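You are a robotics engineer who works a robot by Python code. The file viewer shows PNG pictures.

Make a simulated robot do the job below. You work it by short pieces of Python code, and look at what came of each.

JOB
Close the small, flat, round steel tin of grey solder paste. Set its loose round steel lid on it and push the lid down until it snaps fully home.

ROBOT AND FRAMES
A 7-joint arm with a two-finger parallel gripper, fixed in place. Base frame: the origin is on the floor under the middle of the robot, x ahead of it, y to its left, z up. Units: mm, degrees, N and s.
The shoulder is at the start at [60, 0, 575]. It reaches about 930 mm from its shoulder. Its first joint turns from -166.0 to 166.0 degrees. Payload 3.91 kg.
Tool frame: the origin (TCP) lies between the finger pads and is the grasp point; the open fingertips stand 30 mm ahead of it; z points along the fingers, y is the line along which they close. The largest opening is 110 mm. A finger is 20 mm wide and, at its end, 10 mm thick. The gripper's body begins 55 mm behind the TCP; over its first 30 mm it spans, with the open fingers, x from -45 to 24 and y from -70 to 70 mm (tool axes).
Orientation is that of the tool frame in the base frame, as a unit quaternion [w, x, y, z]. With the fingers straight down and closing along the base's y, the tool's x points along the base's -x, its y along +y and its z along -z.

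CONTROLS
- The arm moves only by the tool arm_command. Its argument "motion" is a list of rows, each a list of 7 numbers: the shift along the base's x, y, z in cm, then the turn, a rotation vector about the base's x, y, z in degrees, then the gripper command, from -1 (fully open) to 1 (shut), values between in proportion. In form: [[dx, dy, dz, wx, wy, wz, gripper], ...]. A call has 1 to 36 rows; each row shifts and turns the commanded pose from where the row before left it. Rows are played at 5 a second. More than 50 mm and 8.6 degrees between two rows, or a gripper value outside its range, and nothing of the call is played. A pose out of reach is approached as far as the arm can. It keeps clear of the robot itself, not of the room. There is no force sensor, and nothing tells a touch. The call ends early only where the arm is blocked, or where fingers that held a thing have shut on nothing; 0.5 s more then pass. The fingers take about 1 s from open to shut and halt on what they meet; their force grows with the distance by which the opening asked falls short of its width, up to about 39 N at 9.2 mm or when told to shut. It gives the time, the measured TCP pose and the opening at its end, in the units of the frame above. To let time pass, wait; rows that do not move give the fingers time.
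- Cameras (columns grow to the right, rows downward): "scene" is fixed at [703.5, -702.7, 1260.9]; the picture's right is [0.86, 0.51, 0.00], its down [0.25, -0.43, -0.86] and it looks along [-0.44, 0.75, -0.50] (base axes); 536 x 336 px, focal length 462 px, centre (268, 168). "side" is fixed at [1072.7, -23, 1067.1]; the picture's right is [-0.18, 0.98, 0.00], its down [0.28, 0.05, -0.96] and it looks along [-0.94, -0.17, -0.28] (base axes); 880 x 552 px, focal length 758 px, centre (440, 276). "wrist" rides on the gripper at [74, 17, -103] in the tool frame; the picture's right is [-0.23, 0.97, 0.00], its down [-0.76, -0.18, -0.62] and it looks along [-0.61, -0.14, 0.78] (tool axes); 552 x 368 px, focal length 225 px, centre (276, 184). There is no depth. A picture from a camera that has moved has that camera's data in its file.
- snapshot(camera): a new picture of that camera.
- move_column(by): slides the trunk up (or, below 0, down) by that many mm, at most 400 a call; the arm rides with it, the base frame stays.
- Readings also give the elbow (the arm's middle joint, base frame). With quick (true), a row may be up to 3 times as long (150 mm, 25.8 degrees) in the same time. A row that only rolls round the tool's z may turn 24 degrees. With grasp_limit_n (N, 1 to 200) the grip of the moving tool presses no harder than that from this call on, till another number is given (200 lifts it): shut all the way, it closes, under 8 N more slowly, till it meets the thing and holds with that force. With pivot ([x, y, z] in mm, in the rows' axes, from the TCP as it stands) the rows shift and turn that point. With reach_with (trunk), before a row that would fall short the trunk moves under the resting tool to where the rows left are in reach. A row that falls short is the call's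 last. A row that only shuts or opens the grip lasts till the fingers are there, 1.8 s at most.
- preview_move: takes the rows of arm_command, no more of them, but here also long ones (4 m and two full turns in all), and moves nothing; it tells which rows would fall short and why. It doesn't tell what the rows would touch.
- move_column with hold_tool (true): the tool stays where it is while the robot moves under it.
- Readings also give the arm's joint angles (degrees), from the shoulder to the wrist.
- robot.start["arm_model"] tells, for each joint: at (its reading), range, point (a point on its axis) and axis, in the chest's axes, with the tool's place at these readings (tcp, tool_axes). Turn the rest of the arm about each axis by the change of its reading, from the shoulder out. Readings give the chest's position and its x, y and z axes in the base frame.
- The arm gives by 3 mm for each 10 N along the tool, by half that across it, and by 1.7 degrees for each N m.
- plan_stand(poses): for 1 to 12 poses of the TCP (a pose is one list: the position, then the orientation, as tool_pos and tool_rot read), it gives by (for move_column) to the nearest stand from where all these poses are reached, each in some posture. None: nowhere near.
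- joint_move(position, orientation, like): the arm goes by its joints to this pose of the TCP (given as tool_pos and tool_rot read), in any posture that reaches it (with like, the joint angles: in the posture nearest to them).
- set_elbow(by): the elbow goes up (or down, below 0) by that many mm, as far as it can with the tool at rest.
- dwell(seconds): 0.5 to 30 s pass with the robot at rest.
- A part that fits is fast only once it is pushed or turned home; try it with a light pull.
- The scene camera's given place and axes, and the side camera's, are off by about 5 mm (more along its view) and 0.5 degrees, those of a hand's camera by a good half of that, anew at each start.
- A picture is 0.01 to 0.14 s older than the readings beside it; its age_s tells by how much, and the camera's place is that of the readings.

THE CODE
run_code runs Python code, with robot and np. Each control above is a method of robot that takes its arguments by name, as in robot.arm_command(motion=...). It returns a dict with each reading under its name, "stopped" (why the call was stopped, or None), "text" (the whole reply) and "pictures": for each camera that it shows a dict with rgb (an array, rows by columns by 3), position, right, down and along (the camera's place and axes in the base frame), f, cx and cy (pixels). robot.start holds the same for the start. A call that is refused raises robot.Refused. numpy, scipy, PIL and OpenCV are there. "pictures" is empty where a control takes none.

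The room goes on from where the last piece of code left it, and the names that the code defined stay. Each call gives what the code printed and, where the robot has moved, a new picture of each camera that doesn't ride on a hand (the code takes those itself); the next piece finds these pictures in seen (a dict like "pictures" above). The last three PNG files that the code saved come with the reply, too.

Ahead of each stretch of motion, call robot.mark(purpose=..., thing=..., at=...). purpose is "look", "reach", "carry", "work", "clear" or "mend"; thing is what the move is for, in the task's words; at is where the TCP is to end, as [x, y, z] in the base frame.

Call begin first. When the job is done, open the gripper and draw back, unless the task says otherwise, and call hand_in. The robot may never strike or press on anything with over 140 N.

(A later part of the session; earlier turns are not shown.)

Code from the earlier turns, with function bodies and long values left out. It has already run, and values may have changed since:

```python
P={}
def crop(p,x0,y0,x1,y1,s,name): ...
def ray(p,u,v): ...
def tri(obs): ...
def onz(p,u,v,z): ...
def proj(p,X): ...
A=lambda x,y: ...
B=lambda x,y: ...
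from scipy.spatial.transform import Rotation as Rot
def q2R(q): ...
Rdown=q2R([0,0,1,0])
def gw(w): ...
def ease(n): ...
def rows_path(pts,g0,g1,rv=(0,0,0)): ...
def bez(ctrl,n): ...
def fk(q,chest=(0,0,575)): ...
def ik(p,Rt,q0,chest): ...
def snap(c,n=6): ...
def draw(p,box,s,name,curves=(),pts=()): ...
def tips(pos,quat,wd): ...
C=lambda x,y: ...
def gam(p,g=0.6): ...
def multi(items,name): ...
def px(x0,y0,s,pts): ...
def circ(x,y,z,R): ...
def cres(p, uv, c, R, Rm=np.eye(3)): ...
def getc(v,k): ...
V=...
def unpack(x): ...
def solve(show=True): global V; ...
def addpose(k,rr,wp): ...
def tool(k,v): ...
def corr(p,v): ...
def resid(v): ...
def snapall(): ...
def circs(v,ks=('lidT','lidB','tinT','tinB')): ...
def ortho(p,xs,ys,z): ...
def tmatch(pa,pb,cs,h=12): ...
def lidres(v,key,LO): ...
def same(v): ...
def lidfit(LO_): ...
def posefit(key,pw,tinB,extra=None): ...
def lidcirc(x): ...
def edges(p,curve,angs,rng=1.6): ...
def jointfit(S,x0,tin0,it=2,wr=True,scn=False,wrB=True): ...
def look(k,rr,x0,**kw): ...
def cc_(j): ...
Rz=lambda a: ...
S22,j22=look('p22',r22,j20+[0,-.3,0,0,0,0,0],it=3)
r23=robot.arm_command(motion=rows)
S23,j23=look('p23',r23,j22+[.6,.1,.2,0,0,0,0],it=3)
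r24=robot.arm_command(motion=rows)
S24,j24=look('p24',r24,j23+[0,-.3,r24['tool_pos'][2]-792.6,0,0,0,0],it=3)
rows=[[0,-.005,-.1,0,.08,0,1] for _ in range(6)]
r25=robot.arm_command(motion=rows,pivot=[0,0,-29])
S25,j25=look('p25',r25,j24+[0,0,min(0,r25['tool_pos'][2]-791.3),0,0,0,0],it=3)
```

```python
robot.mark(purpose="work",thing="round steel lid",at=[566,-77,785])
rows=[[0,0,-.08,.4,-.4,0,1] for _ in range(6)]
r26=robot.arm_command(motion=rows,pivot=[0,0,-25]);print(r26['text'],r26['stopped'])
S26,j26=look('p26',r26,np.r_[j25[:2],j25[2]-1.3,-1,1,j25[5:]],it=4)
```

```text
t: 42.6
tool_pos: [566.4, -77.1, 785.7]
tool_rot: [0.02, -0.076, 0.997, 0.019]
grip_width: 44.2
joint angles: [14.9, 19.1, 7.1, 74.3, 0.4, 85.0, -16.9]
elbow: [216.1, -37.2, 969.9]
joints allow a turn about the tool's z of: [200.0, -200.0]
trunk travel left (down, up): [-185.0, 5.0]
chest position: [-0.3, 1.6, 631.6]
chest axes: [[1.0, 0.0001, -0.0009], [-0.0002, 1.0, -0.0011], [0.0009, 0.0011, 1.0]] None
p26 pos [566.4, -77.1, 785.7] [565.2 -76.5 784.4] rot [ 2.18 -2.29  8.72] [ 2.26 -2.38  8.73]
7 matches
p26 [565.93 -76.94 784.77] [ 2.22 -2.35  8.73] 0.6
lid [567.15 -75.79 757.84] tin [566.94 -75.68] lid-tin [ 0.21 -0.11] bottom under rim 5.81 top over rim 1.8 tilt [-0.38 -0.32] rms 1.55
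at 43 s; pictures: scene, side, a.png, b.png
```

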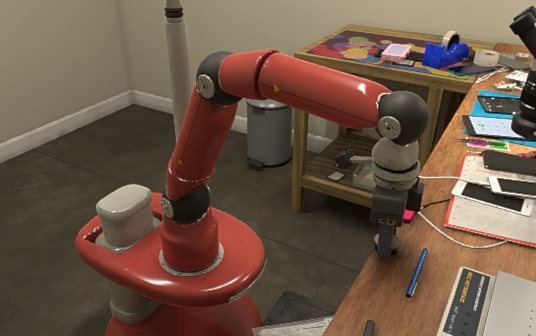

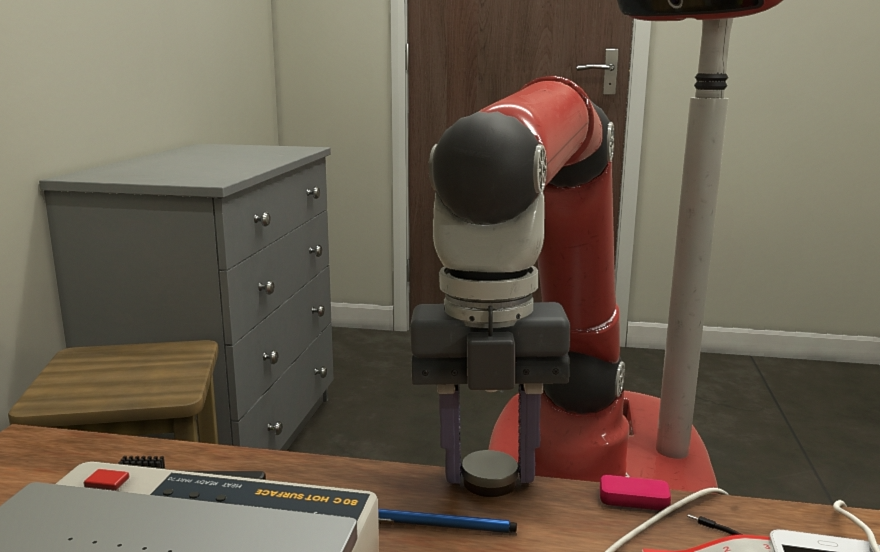

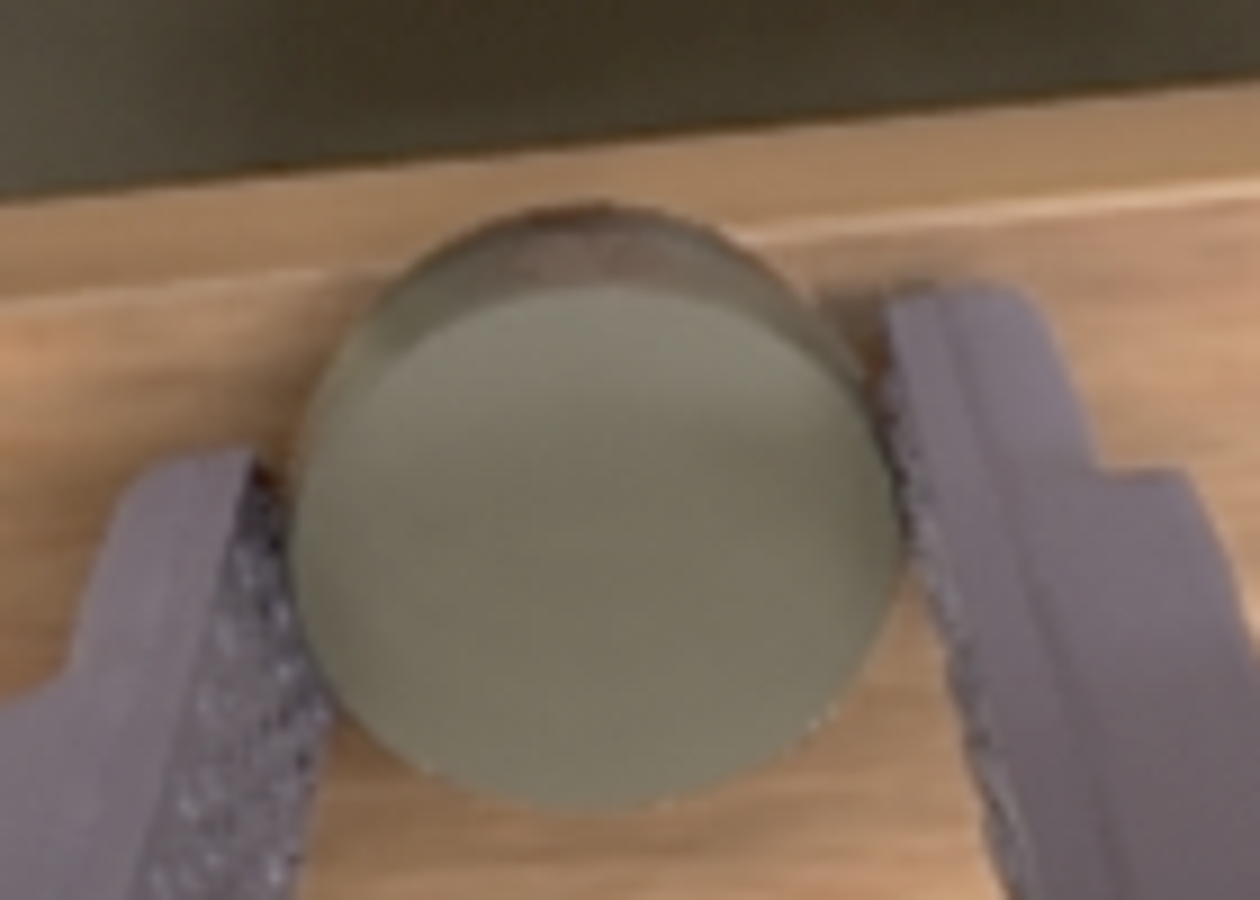

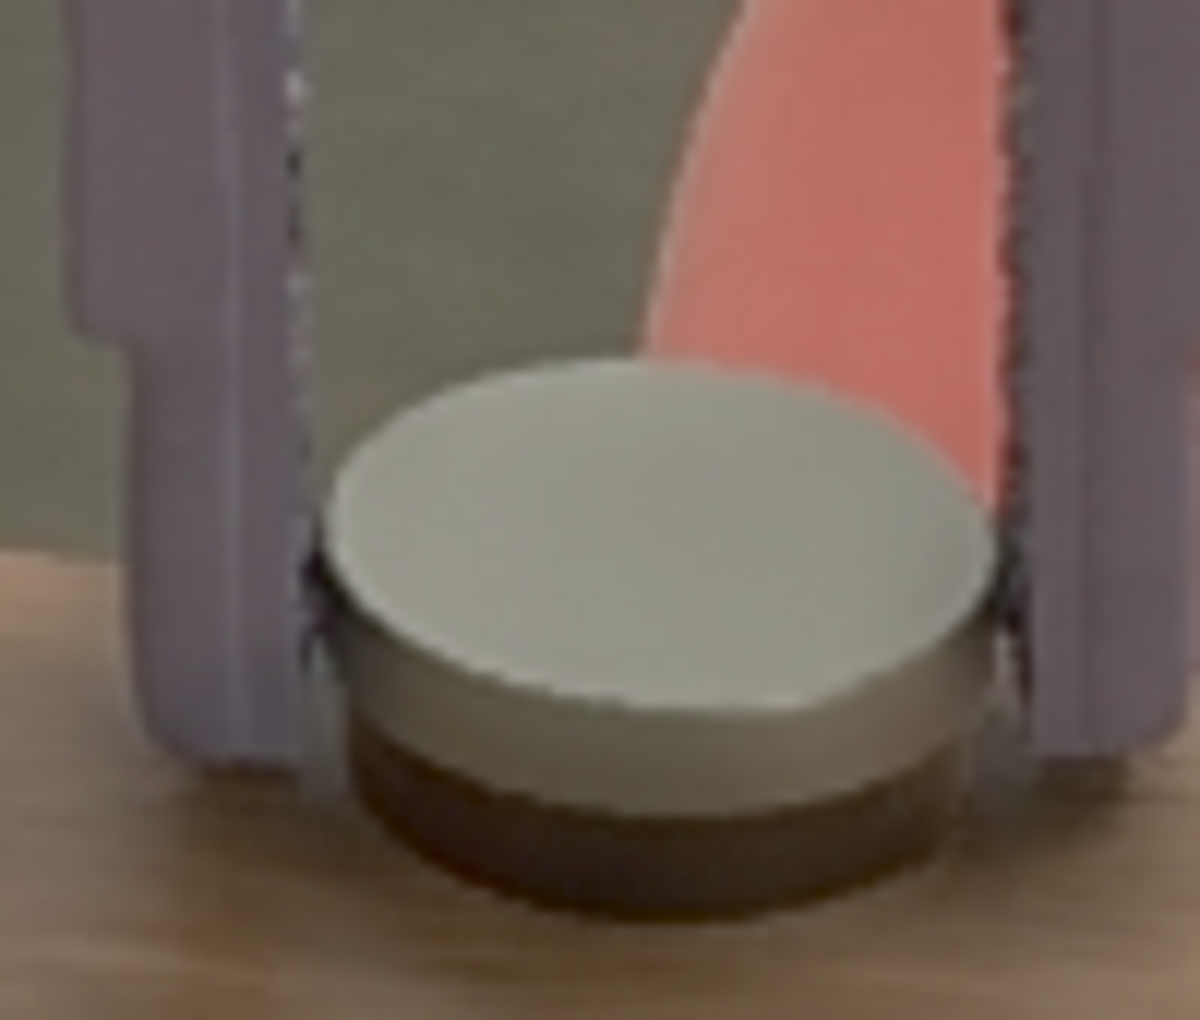

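```python
rows=[[0,0,-.12,0,.07,0,1] for _ in range(4)]
r27=robot.arm_command(motion=rows,pivot=[0,0,-25]);print(r27['text'],r27['stopped'])
S27,j27=look('p27',r27,j26+[0,0,-.3,0,0,0,0],it=4)
```

```text
t: 43.6
tool_pos: [566.3, -76.4, 780.9]
tool_rot: [0.02, -0.076, 0.997, 0.02]
grip_width: 44.2
joint angles: [14.9, 19.1, 7.1, 74.8, 0.4, 84.4, -16.9]
elbow: [213.2, -36.2, 970.1]
joints allow a turn about the tool's z of: [200.0, -200.0]
trunk travel left (down, up): [-185.0, 5.0]
chest position: [-0.8, 1.6, 631.6]
chest axes: [[1.0, 0.0, -0.0002], [0.0, 1.0, -0.0011], [0.0002, 0.0011, 1.0]] None
p27 pos [566.3, -76.4, 780.9] [565.3 -77.2 781.3] rot [ 2.29 -2.29  8.72] [ 2.21 -2.44  8.72]
6 matches
p27 [565.88 -77.01 781.17] [ 2.25 -2.38  8.72] 0.3
lid [567.04 -76.05 757.72] tin [566.73 -75.89] lid-tin [ 0.32 -0.15] bottom under rim 5.93 top over rim 1.68 tilt [-0.34 -0.18] rms 1.39
at 44 s; pictures: scene, side, a.png, b.png
```

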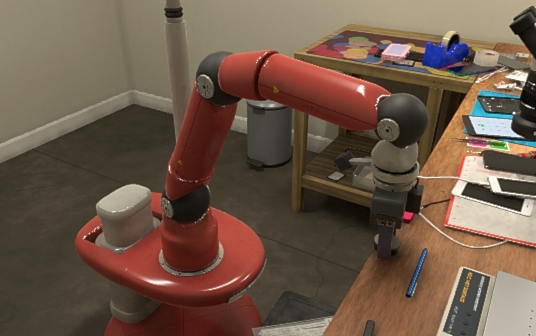

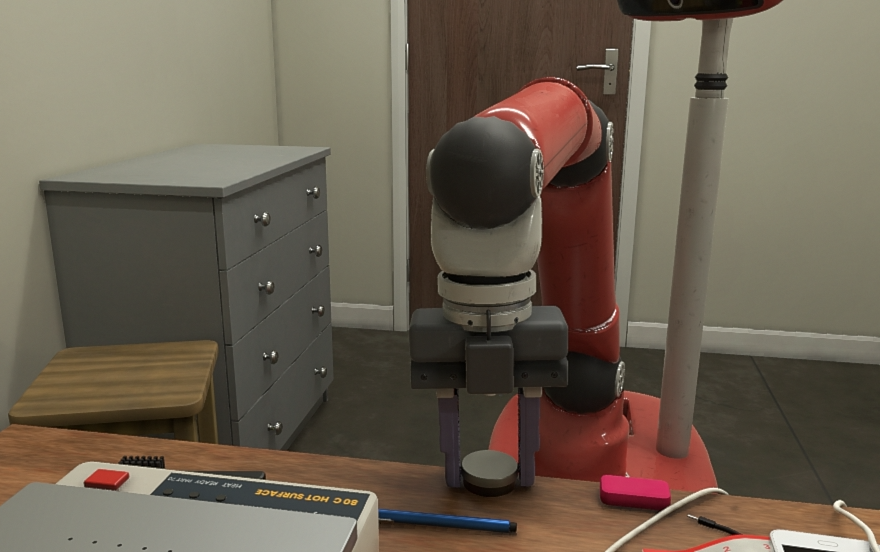

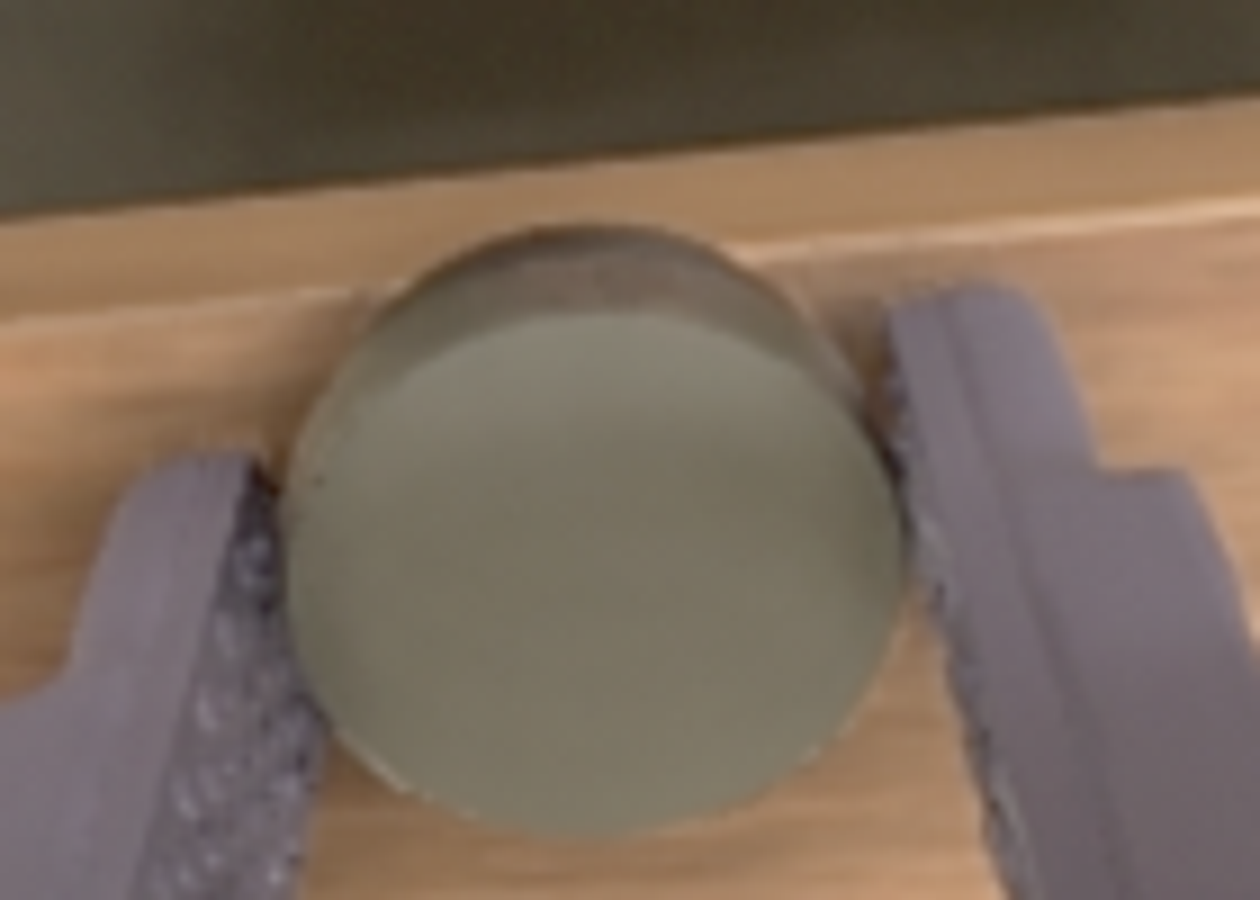

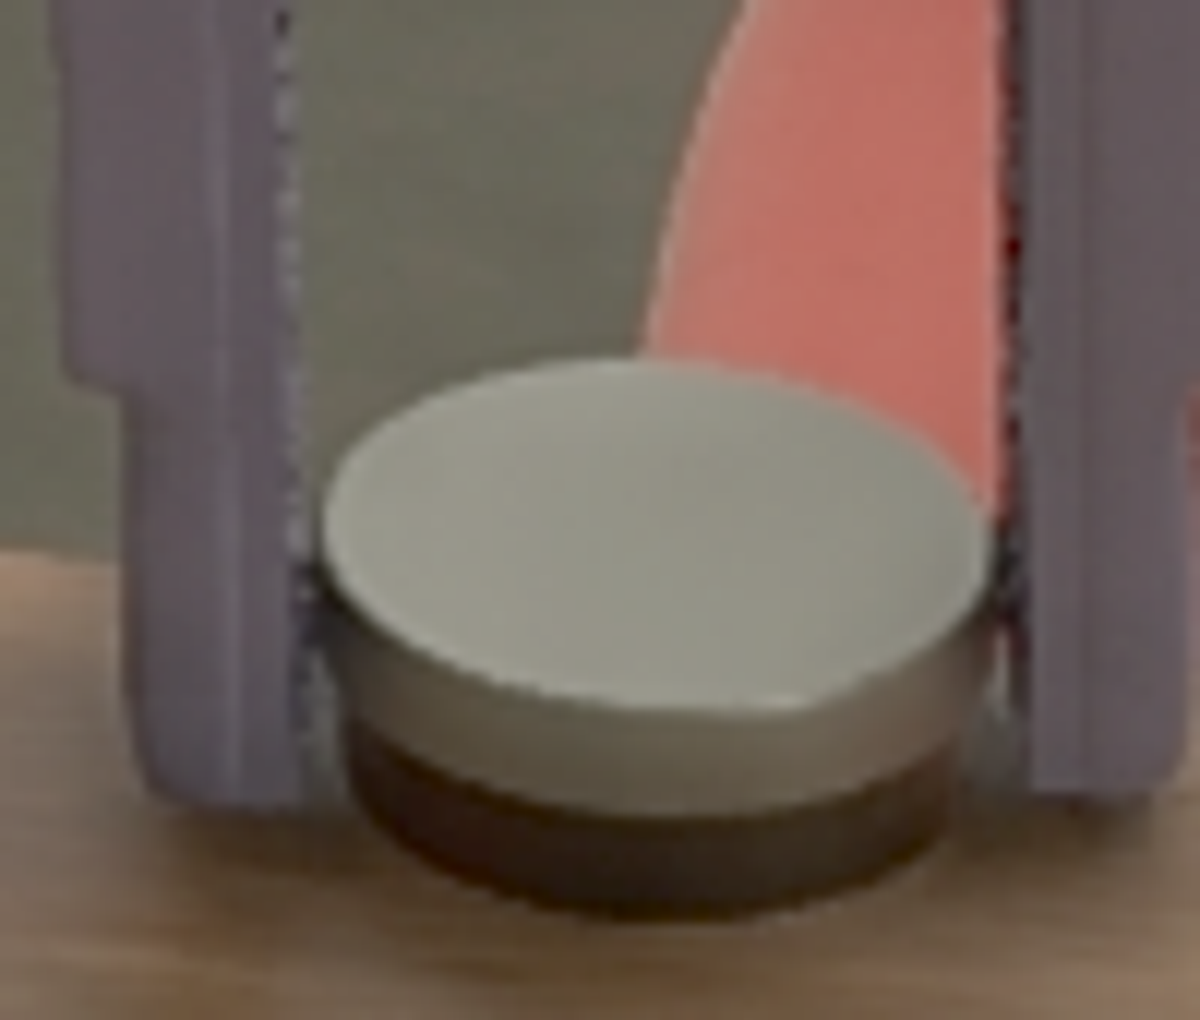

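```python
robot.mark(purpose="work",thing="round steel lid",at=[566,-77,784.5])
rows=[[0,0,z/10,0,0,0,1] for z in (2,3,3,1.7,1.1,.7)]
r28=robot.arm_command(motion=rows);print(r28['text'],r28['stopped'])
S28,j28=look('p28',r28,j27+[0,0,r28['tool_pos'][2]-781.2,0,0,0,0],it=3)
multi([(gam(S27['side']),(450,435,530,505),8),(gam(S28['side']),(450,435,530,505),8)],'c.png')
```

```text
t: 45.1
tool_pos: [566.9, -77.4, 783.4]
tool_rot: [0.015, -0.076, 0.997, 0.021]
grip_width: 44.1
joint angles: [14.9, 19.3, 7.1, 74.0, 0.4, 85.4, -17.0]
elbow: [215.2, -39.5, 971.3]
joints allow a turn about the tool's z of: [200.0, -190.0]
trunk travel left (down, up): [-185.0, 5.0]
chest position: [2.0, -0.1, 628.6]
chest axes: [[1.0, 0.0, -0.0023], [0.0, 1.0, -0.0006], [0.0023, 0.0006, 1.0]] None
p28 pos [566.9, -77.4, 783.4] [566.6 -77.4 783.2] rot [ 2.41 -1.72  8.72] [ 2.27 -1.95  8.77]
7 matches
p28 [566.86 -77.59 783.34] [ 2.35 -1.84  8.76] 0.9
lid [567.65 -76.55 760.  ] tin [565.38 -76.7 ] lid-tin [2.27 0.15] bottom under rim 3.64 top over rim 3.97 tilt [-0.39  0.27] rms 1.27
at 45 s; pictures: scene, side, a.png, b.png, c.png
```

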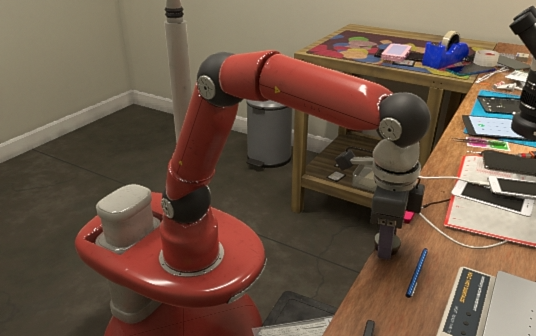

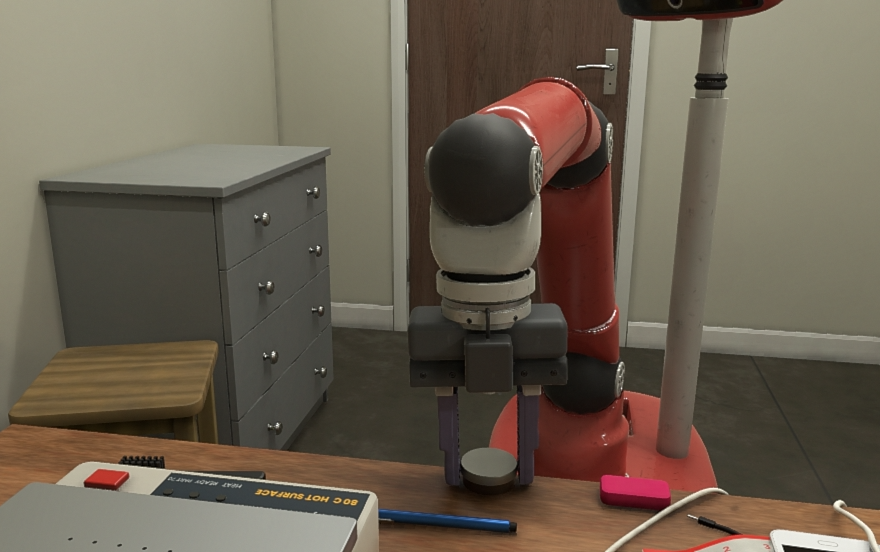

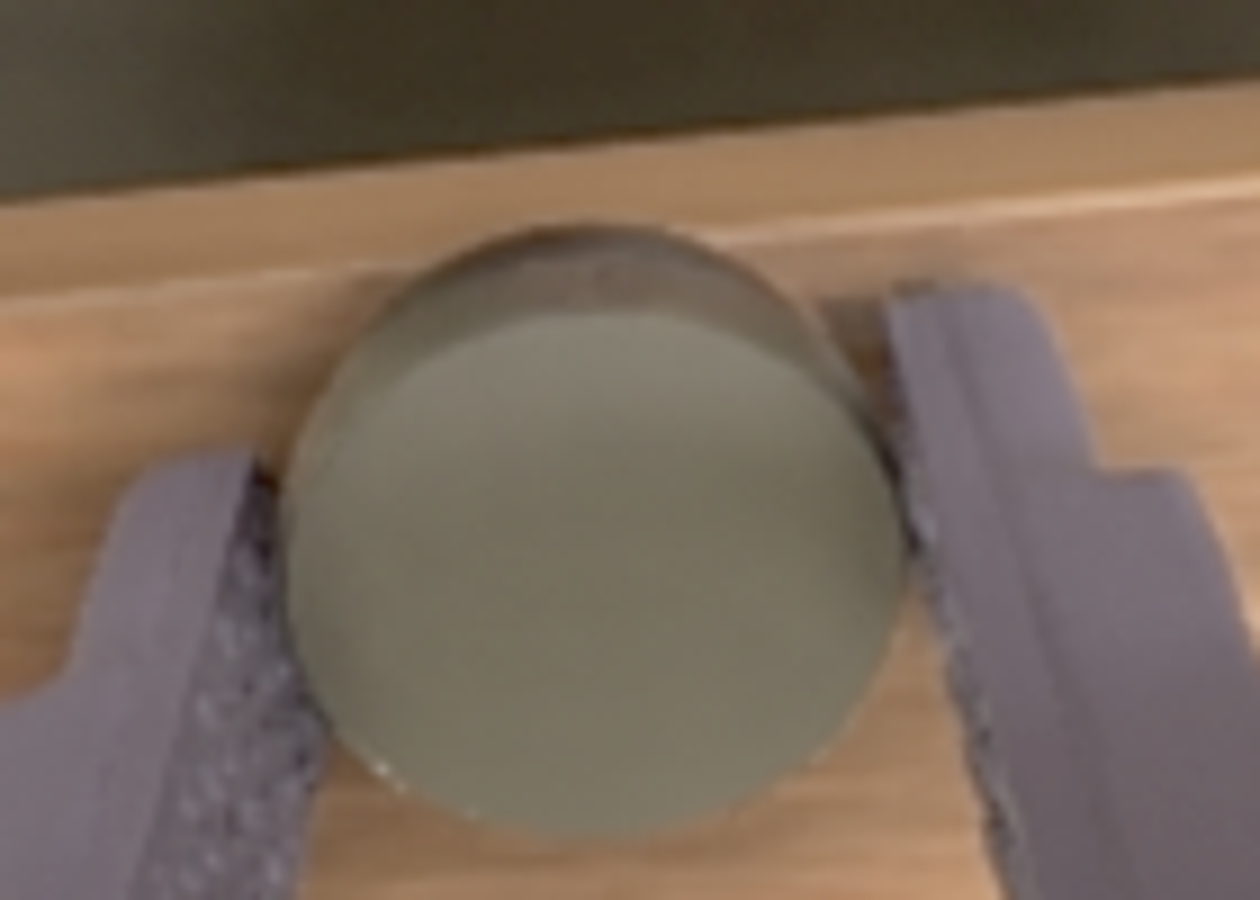

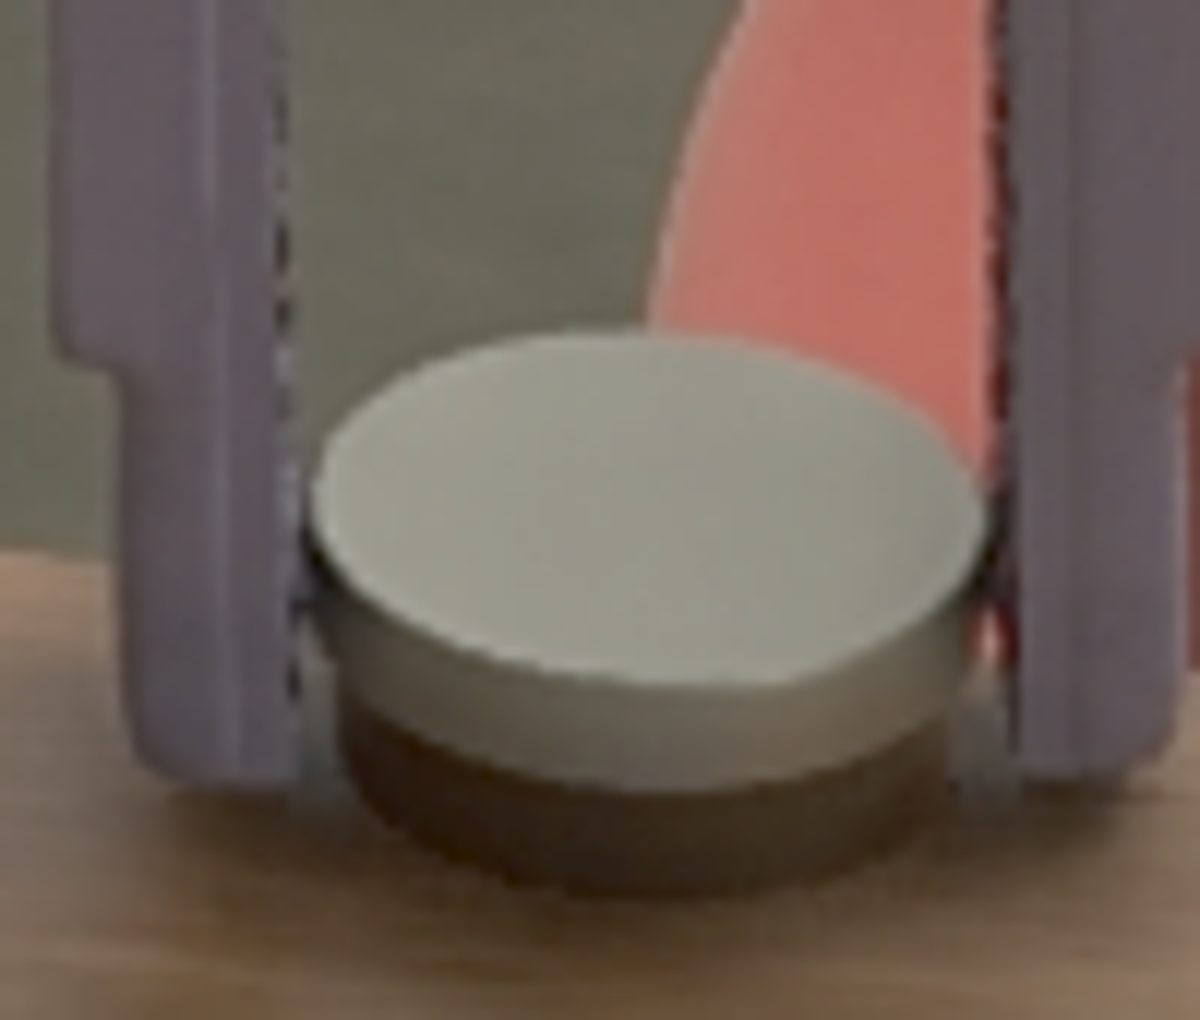

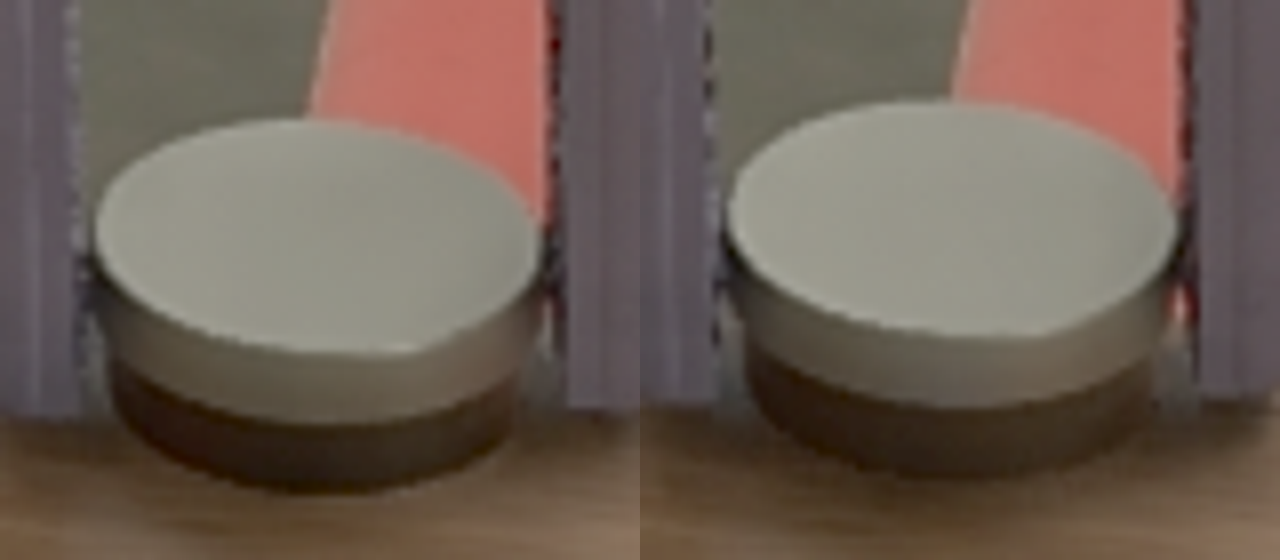

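```python
t28,R28=tool('p28',V)
T29=np.array([567.5,-76.7,802.5])
robot.mark(purpose="work",thing="round steel lid",at=[567.5,-76.5,795])
rv=(Rot.from_rotvec([0,.4,0],degrees=True)*Rz(8.76)*Rdown*R28.inv()).as_rotvec(degrees=True);print(rv)
c0=t28+[0,0,-2.6]
rows=[[0,0,-.14,0,0,0,1],[0,0,-.12,0,0,0,1],[0,0,0,0,0,0,1],[0,0,0,0,0,0,gw(57)]]+rows_path(bez([c0,T29],6),gw(57),gw(57),rv)
rows+=[[0,0,0,0,0,0,gw(14)]]
r29=robot.arm_command(motion=rows);print(r29['text'],r29['stopped'])
S29,j29=look('p29',r29,[567.5,-76.4,757.9,0,0,567.3,-76.3],wr=range(130,250,6),it=3)
```

```text
[-2.47904827  2.05102579  0.00889361]
t: 48.5
tool_pos: [567.4, -78.3, 803.0]
tool_rot: [-0.002, -0.075, 0.997, 0.004]
grip_width: 14.1
joint angles: [13.4, 20.7, 6.8, 68.6, -2.1, 91.1, -15.7]
elbow: [222.0, -37.2, 967.1]
joints allow a turn about the tool's z of: [200.0, -170.0]
trunk travel left (down, up): [-185.0, 5.0]
chest position: [1.9, 0.0, 628.6]
chest axes: [[1.0, 0.0, -0.0023], [0.0, 1.0, -0.0006], [0.0023, 0.0006, 1.0]] None
p29 pos [567.4, -78.3, 803.0] [567.2 -76.9 802.2] rot [0.46 0.23 8.6 ] [0.3  0.26 8.78]
10 matches
p29 [567.02 -77.32 803.17] [0.39 0.25 8.71] 1.4
lid [567.16 -76.95 757.92] tin [566.88 -76.8 ] lid-tin [ 0.28 -0.15] bottom under rim 5.73 top over rim 1.88 tilt [-0.56 -0.61] rms 1.23
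at 49 s; pictures: scene, side, a.png, b.png
```

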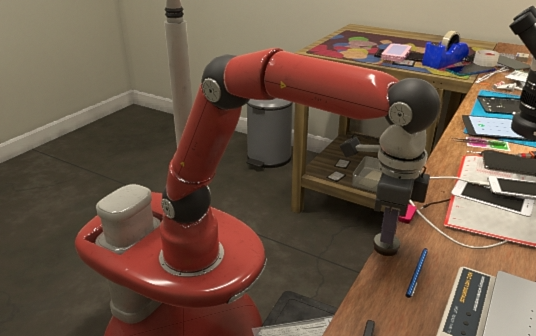

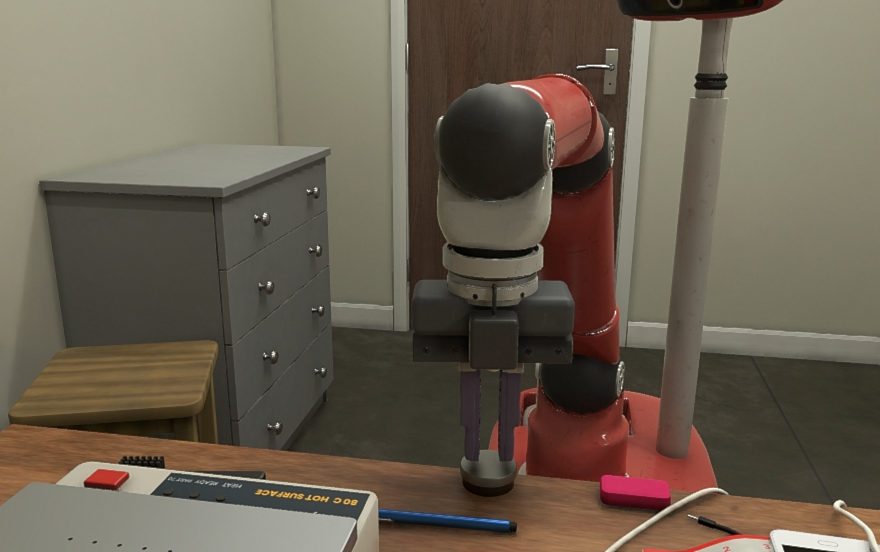

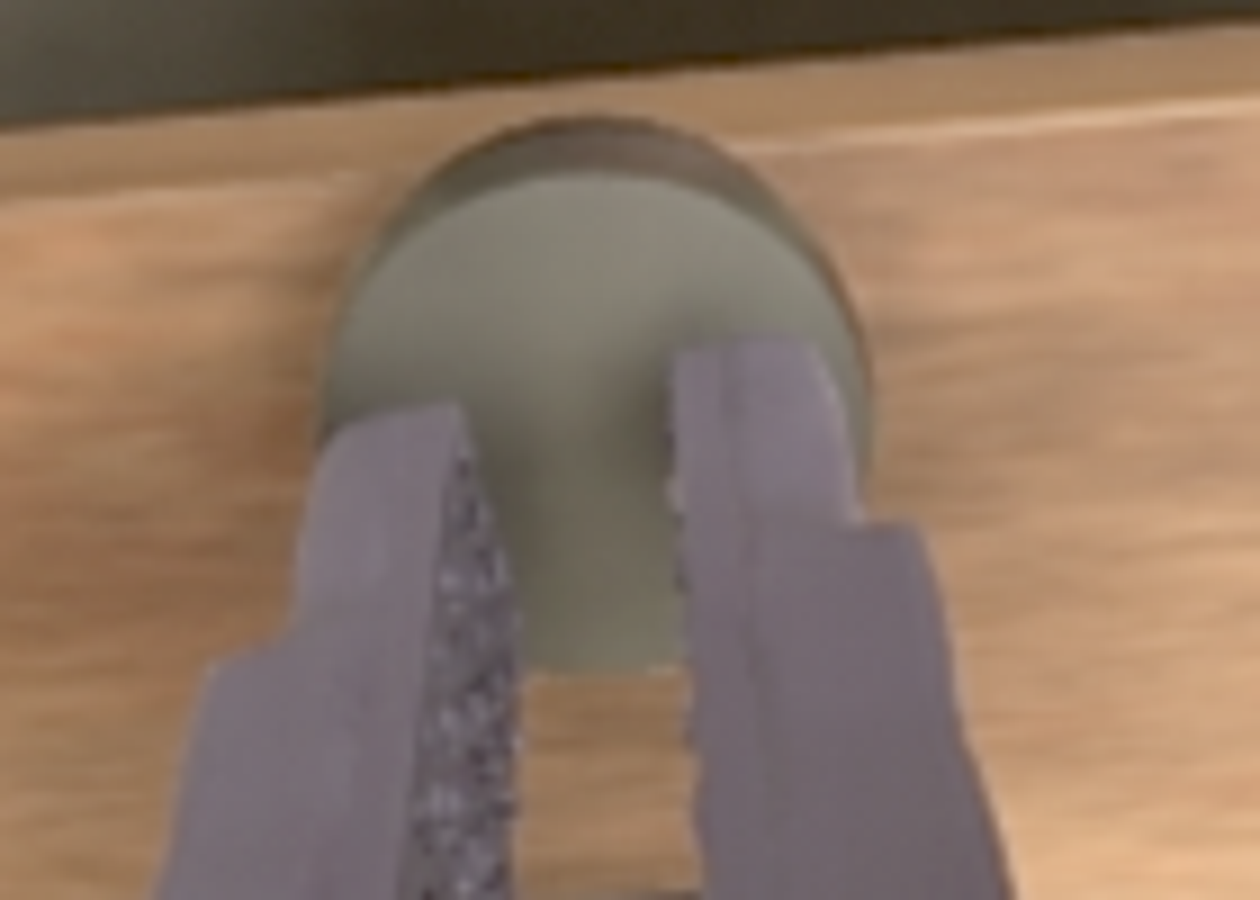

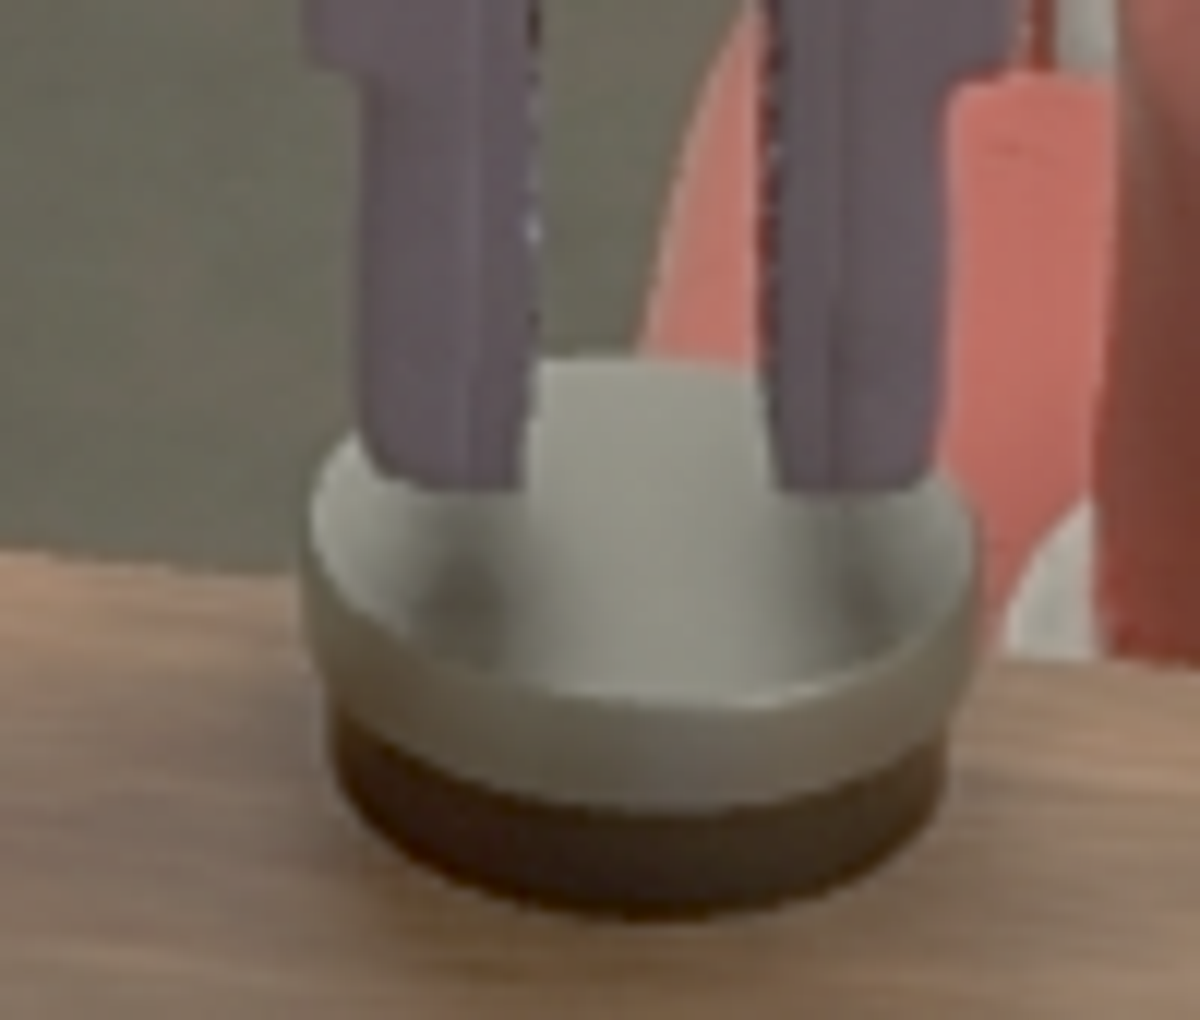

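```python
robot.mark(purpose="work",thing="round steel lid",at=[567,-77,795])
dz=[2,3,3,2.5,2.5,2.5,2.5,2.5,2,1.5,1]
rows=[[0,0,-z/10,0,.04,0,gw(14)] for z in dz]
r30=robot.arm_command(motion=rows,pivot=[0,0,-30]);print(r30['text']);cmdz=803.2-sum(dz);print('cmd z',cmdz)
S30,j30=look('p30',r30,j29+[0,0,-.5,0,0,0,0],wr=range(130,250,6),it=3)
```

```text
t: 50.8
tool_pos: [566.2, -75.8, 797.0]
tool_rot: [0.002, -0.075, 0.997, -0.001]
grip_width: 14.1
joint angles: [13.3, 20.4, 6.7, 70.7, -2.4, 88.8, -15.6]
elbow: [221.7, -34.7, 966.8]
joints allow a turn about the tool's z of: [200.0, -170.0]
trunk travel left (down, up): [-185.0, 5.0]
chest position: [0.4, 1.4, 630.6]
chest axes: [[1.0, 0.0, 0.0008], [0.0, 1.0, -0.001], [-0.0008, 0.001, 1.0]]
cmd z 778.2
p30 pos [566.2, -75.8, 797.0] [565.8 -77.6 795.5] rot [-0.11 -0.23  8.6 ] [-0.23 -0.36  8.71]
10 matches
p30 [566.33 -77.   795.28] [-0.15 -0.3   8.68] 1.4
lid [566.73 -76.94 757.61] tin [566.58 -76.76] lid-tin [ 0.15 -0.18] bottom under rim 6.03 top over rim 1.57 tilt [-0.82 -0.52] rms 1.22
at 51 s; pictures: scene, side, a.png, b.png
```

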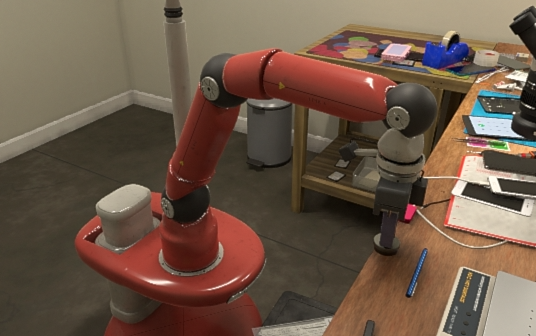

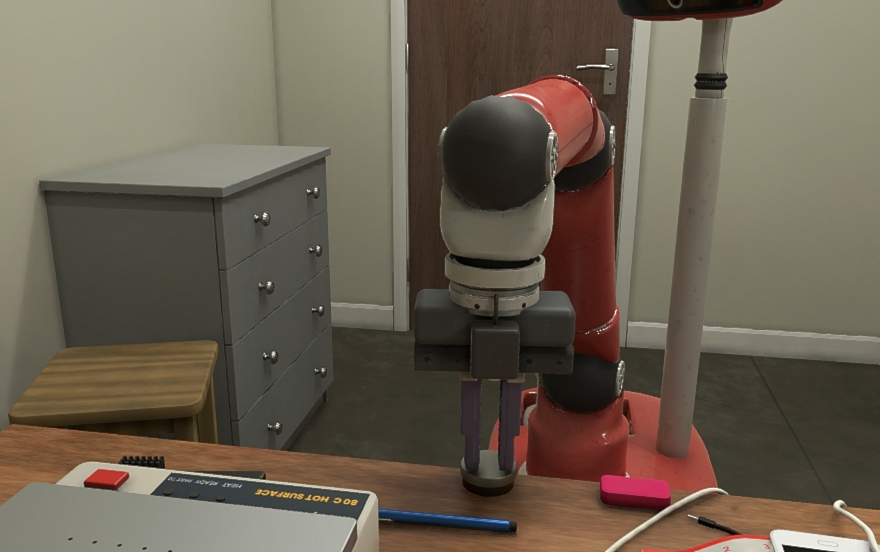

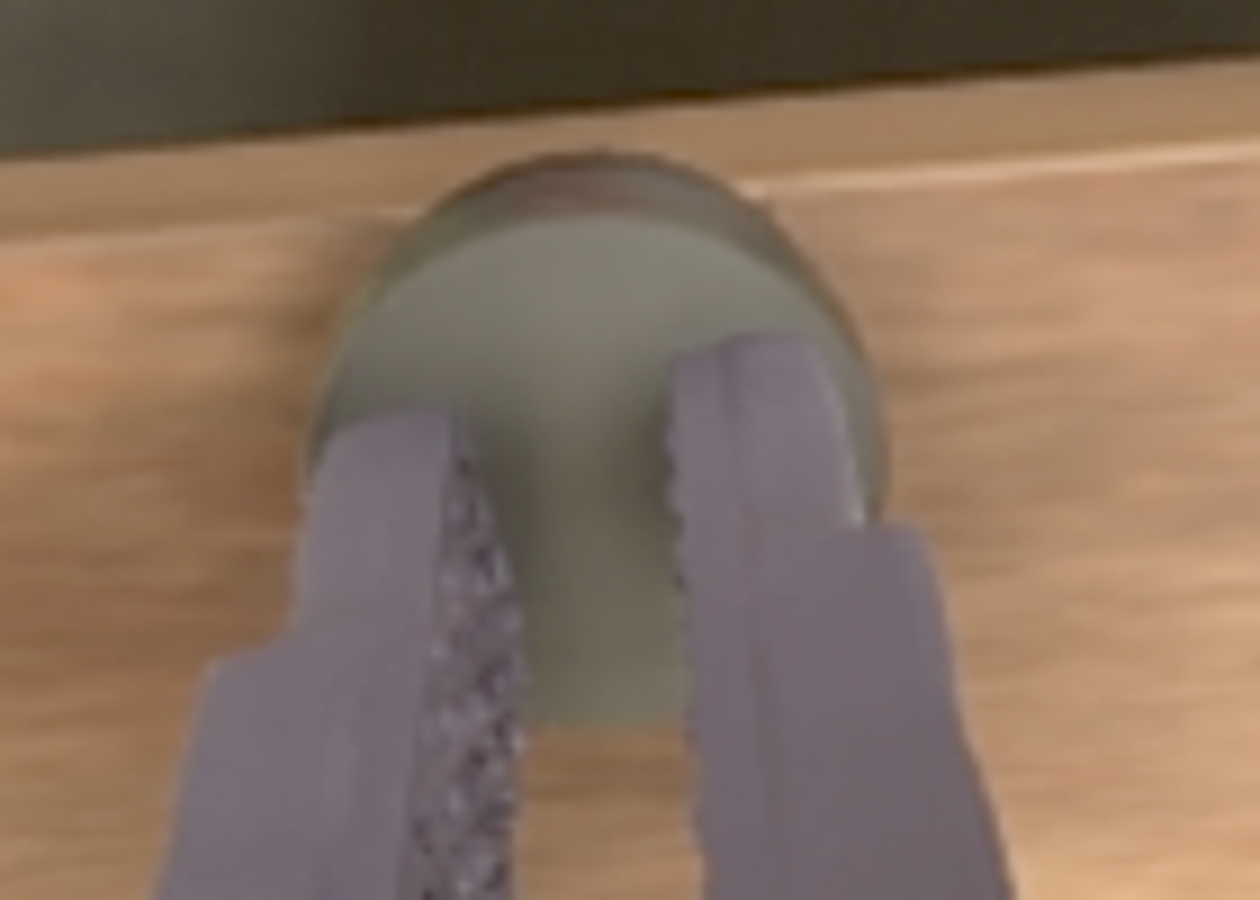

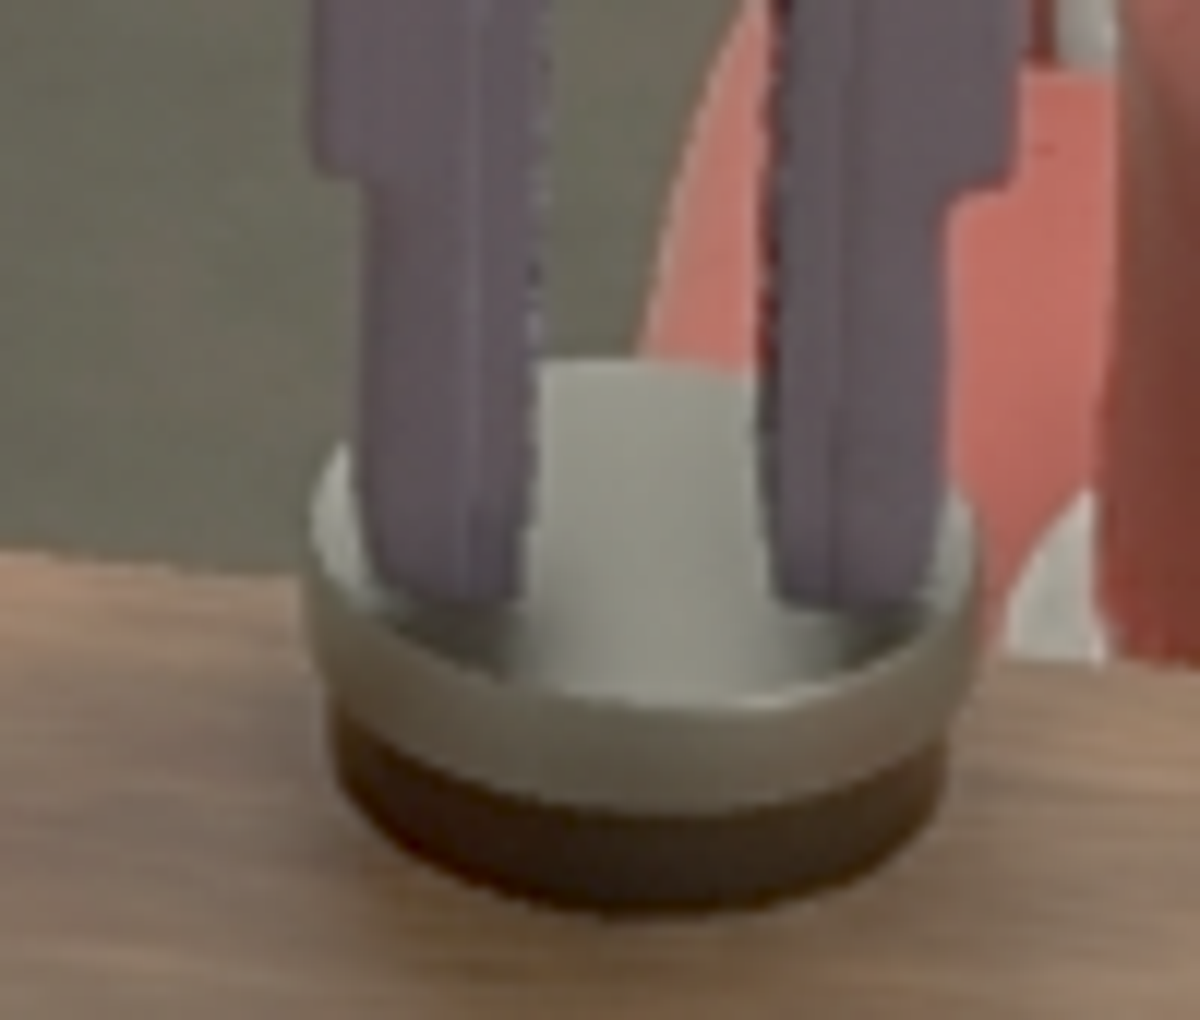

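```python
T31=np.array([520,-85,880.])
robot.mark(purpose="clear",thing="tin of solder paste",at=T31.tolist())
rows=[[0,0,z/10,0,0,0,gw(14)] for z in (2,4,5,6,7)]
c0=np.array([567,-77.3,802.2]);s=np.sin(np.linspace(0,1,9)*np.pi/2)**1.25
ctrl=np.array([c0,c0+[0,0,45],T31]);pts=((1-s)**2)[:,None]*ctrl[0]+(2*s*(1-s))[:,None]*ctrl[1]+(s**2)[:,None]*ctrl[2]
rows+=rows_path(pts,gw(14),-1)
pv=robot.preview_move(motion=rows);print(pv['text'])
r31=robot.arm_command(motion=rows);print(r31['text'],r31['stopped'])
S31=snapall()
draw(gam(S31['side']),(435,420,535,505),10,'a.png')
multi([(P['scene'],(340,190,470,336),5),(S31['scene'],(340,190,470,336),5)],'b.png')
j31=jointfit(S31,j29[:5],j29[5:],wr=False,scn=True,it=3)
```

```text
every row is in reach
t: 53.9
tool_pos: [520.1, -84.0, 879.3]
tool_rot: [-0.008, -0.075, 0.997, 0.002]
grip_width: 109.7
joint angles: [14.8, 15.7, 6.1, 62.9, -1.7, 102.3, -17.9]
elbow: [195.2, -29.5, 978.8]
joints allow a turn about the tool's z of: [200.0, -160.0]
trunk travel left (down, up): [-185.0, 5.0]
chest position: [1.6, 0.6, 629.7]
chest axes: [[1.0, 0.0, -0.002], [0.0, 1.0, -0.0006], [0.002, 0.0006, 1.0]] None
lid [566.87 -76.66 758.02] tin [567.01 -76.65] lid-tin [-0.14 -0.01] bottom under rim 5.62 top over rim 1.98 tilt [-0.03 -0.32] rms 0.81
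at 54 s; pictures: scene, side, a.png, b.png
```

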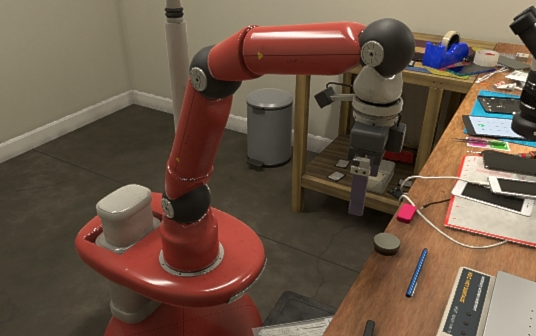

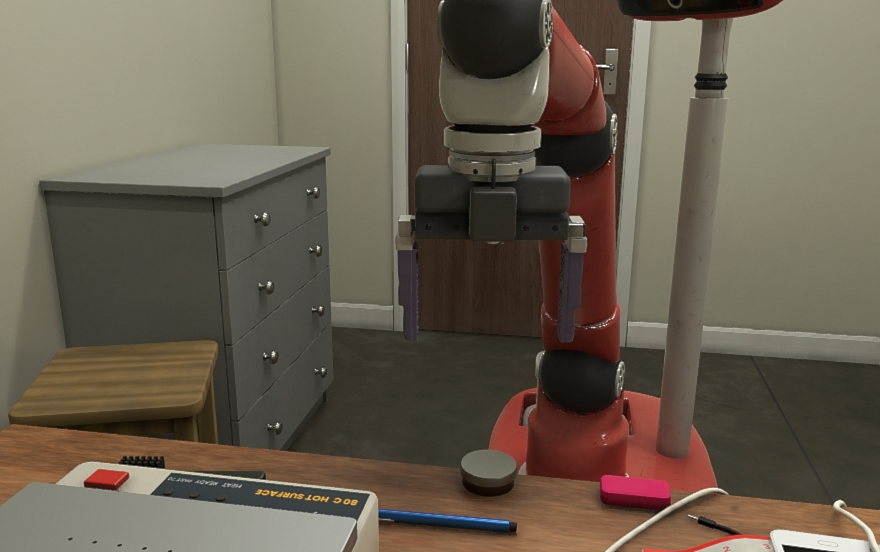

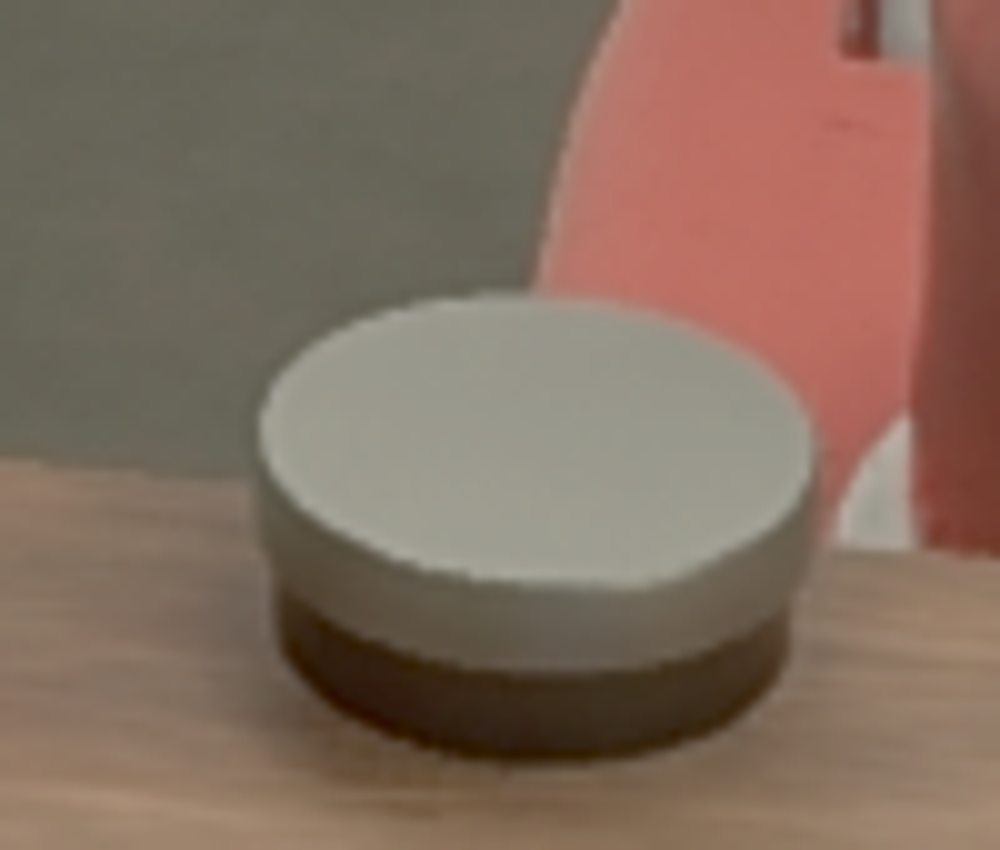

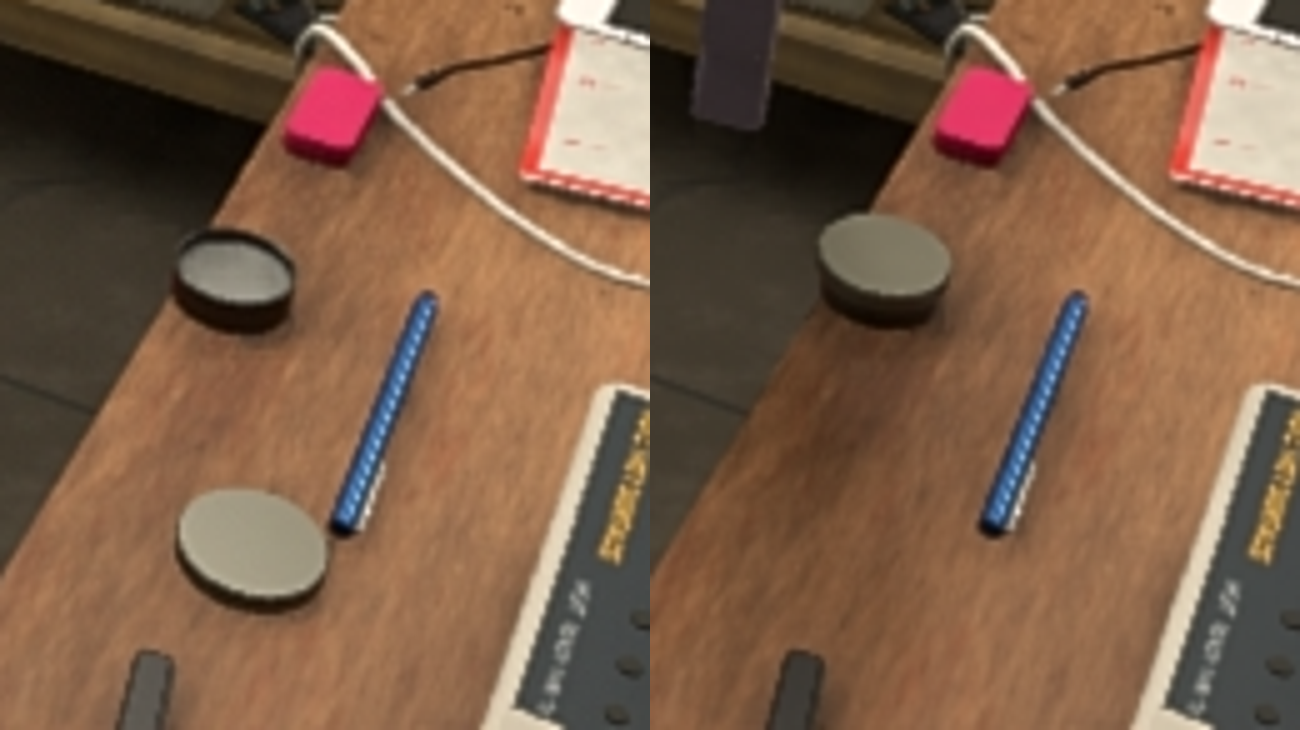

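Request:
hand_in()

```text
Handed in.
```

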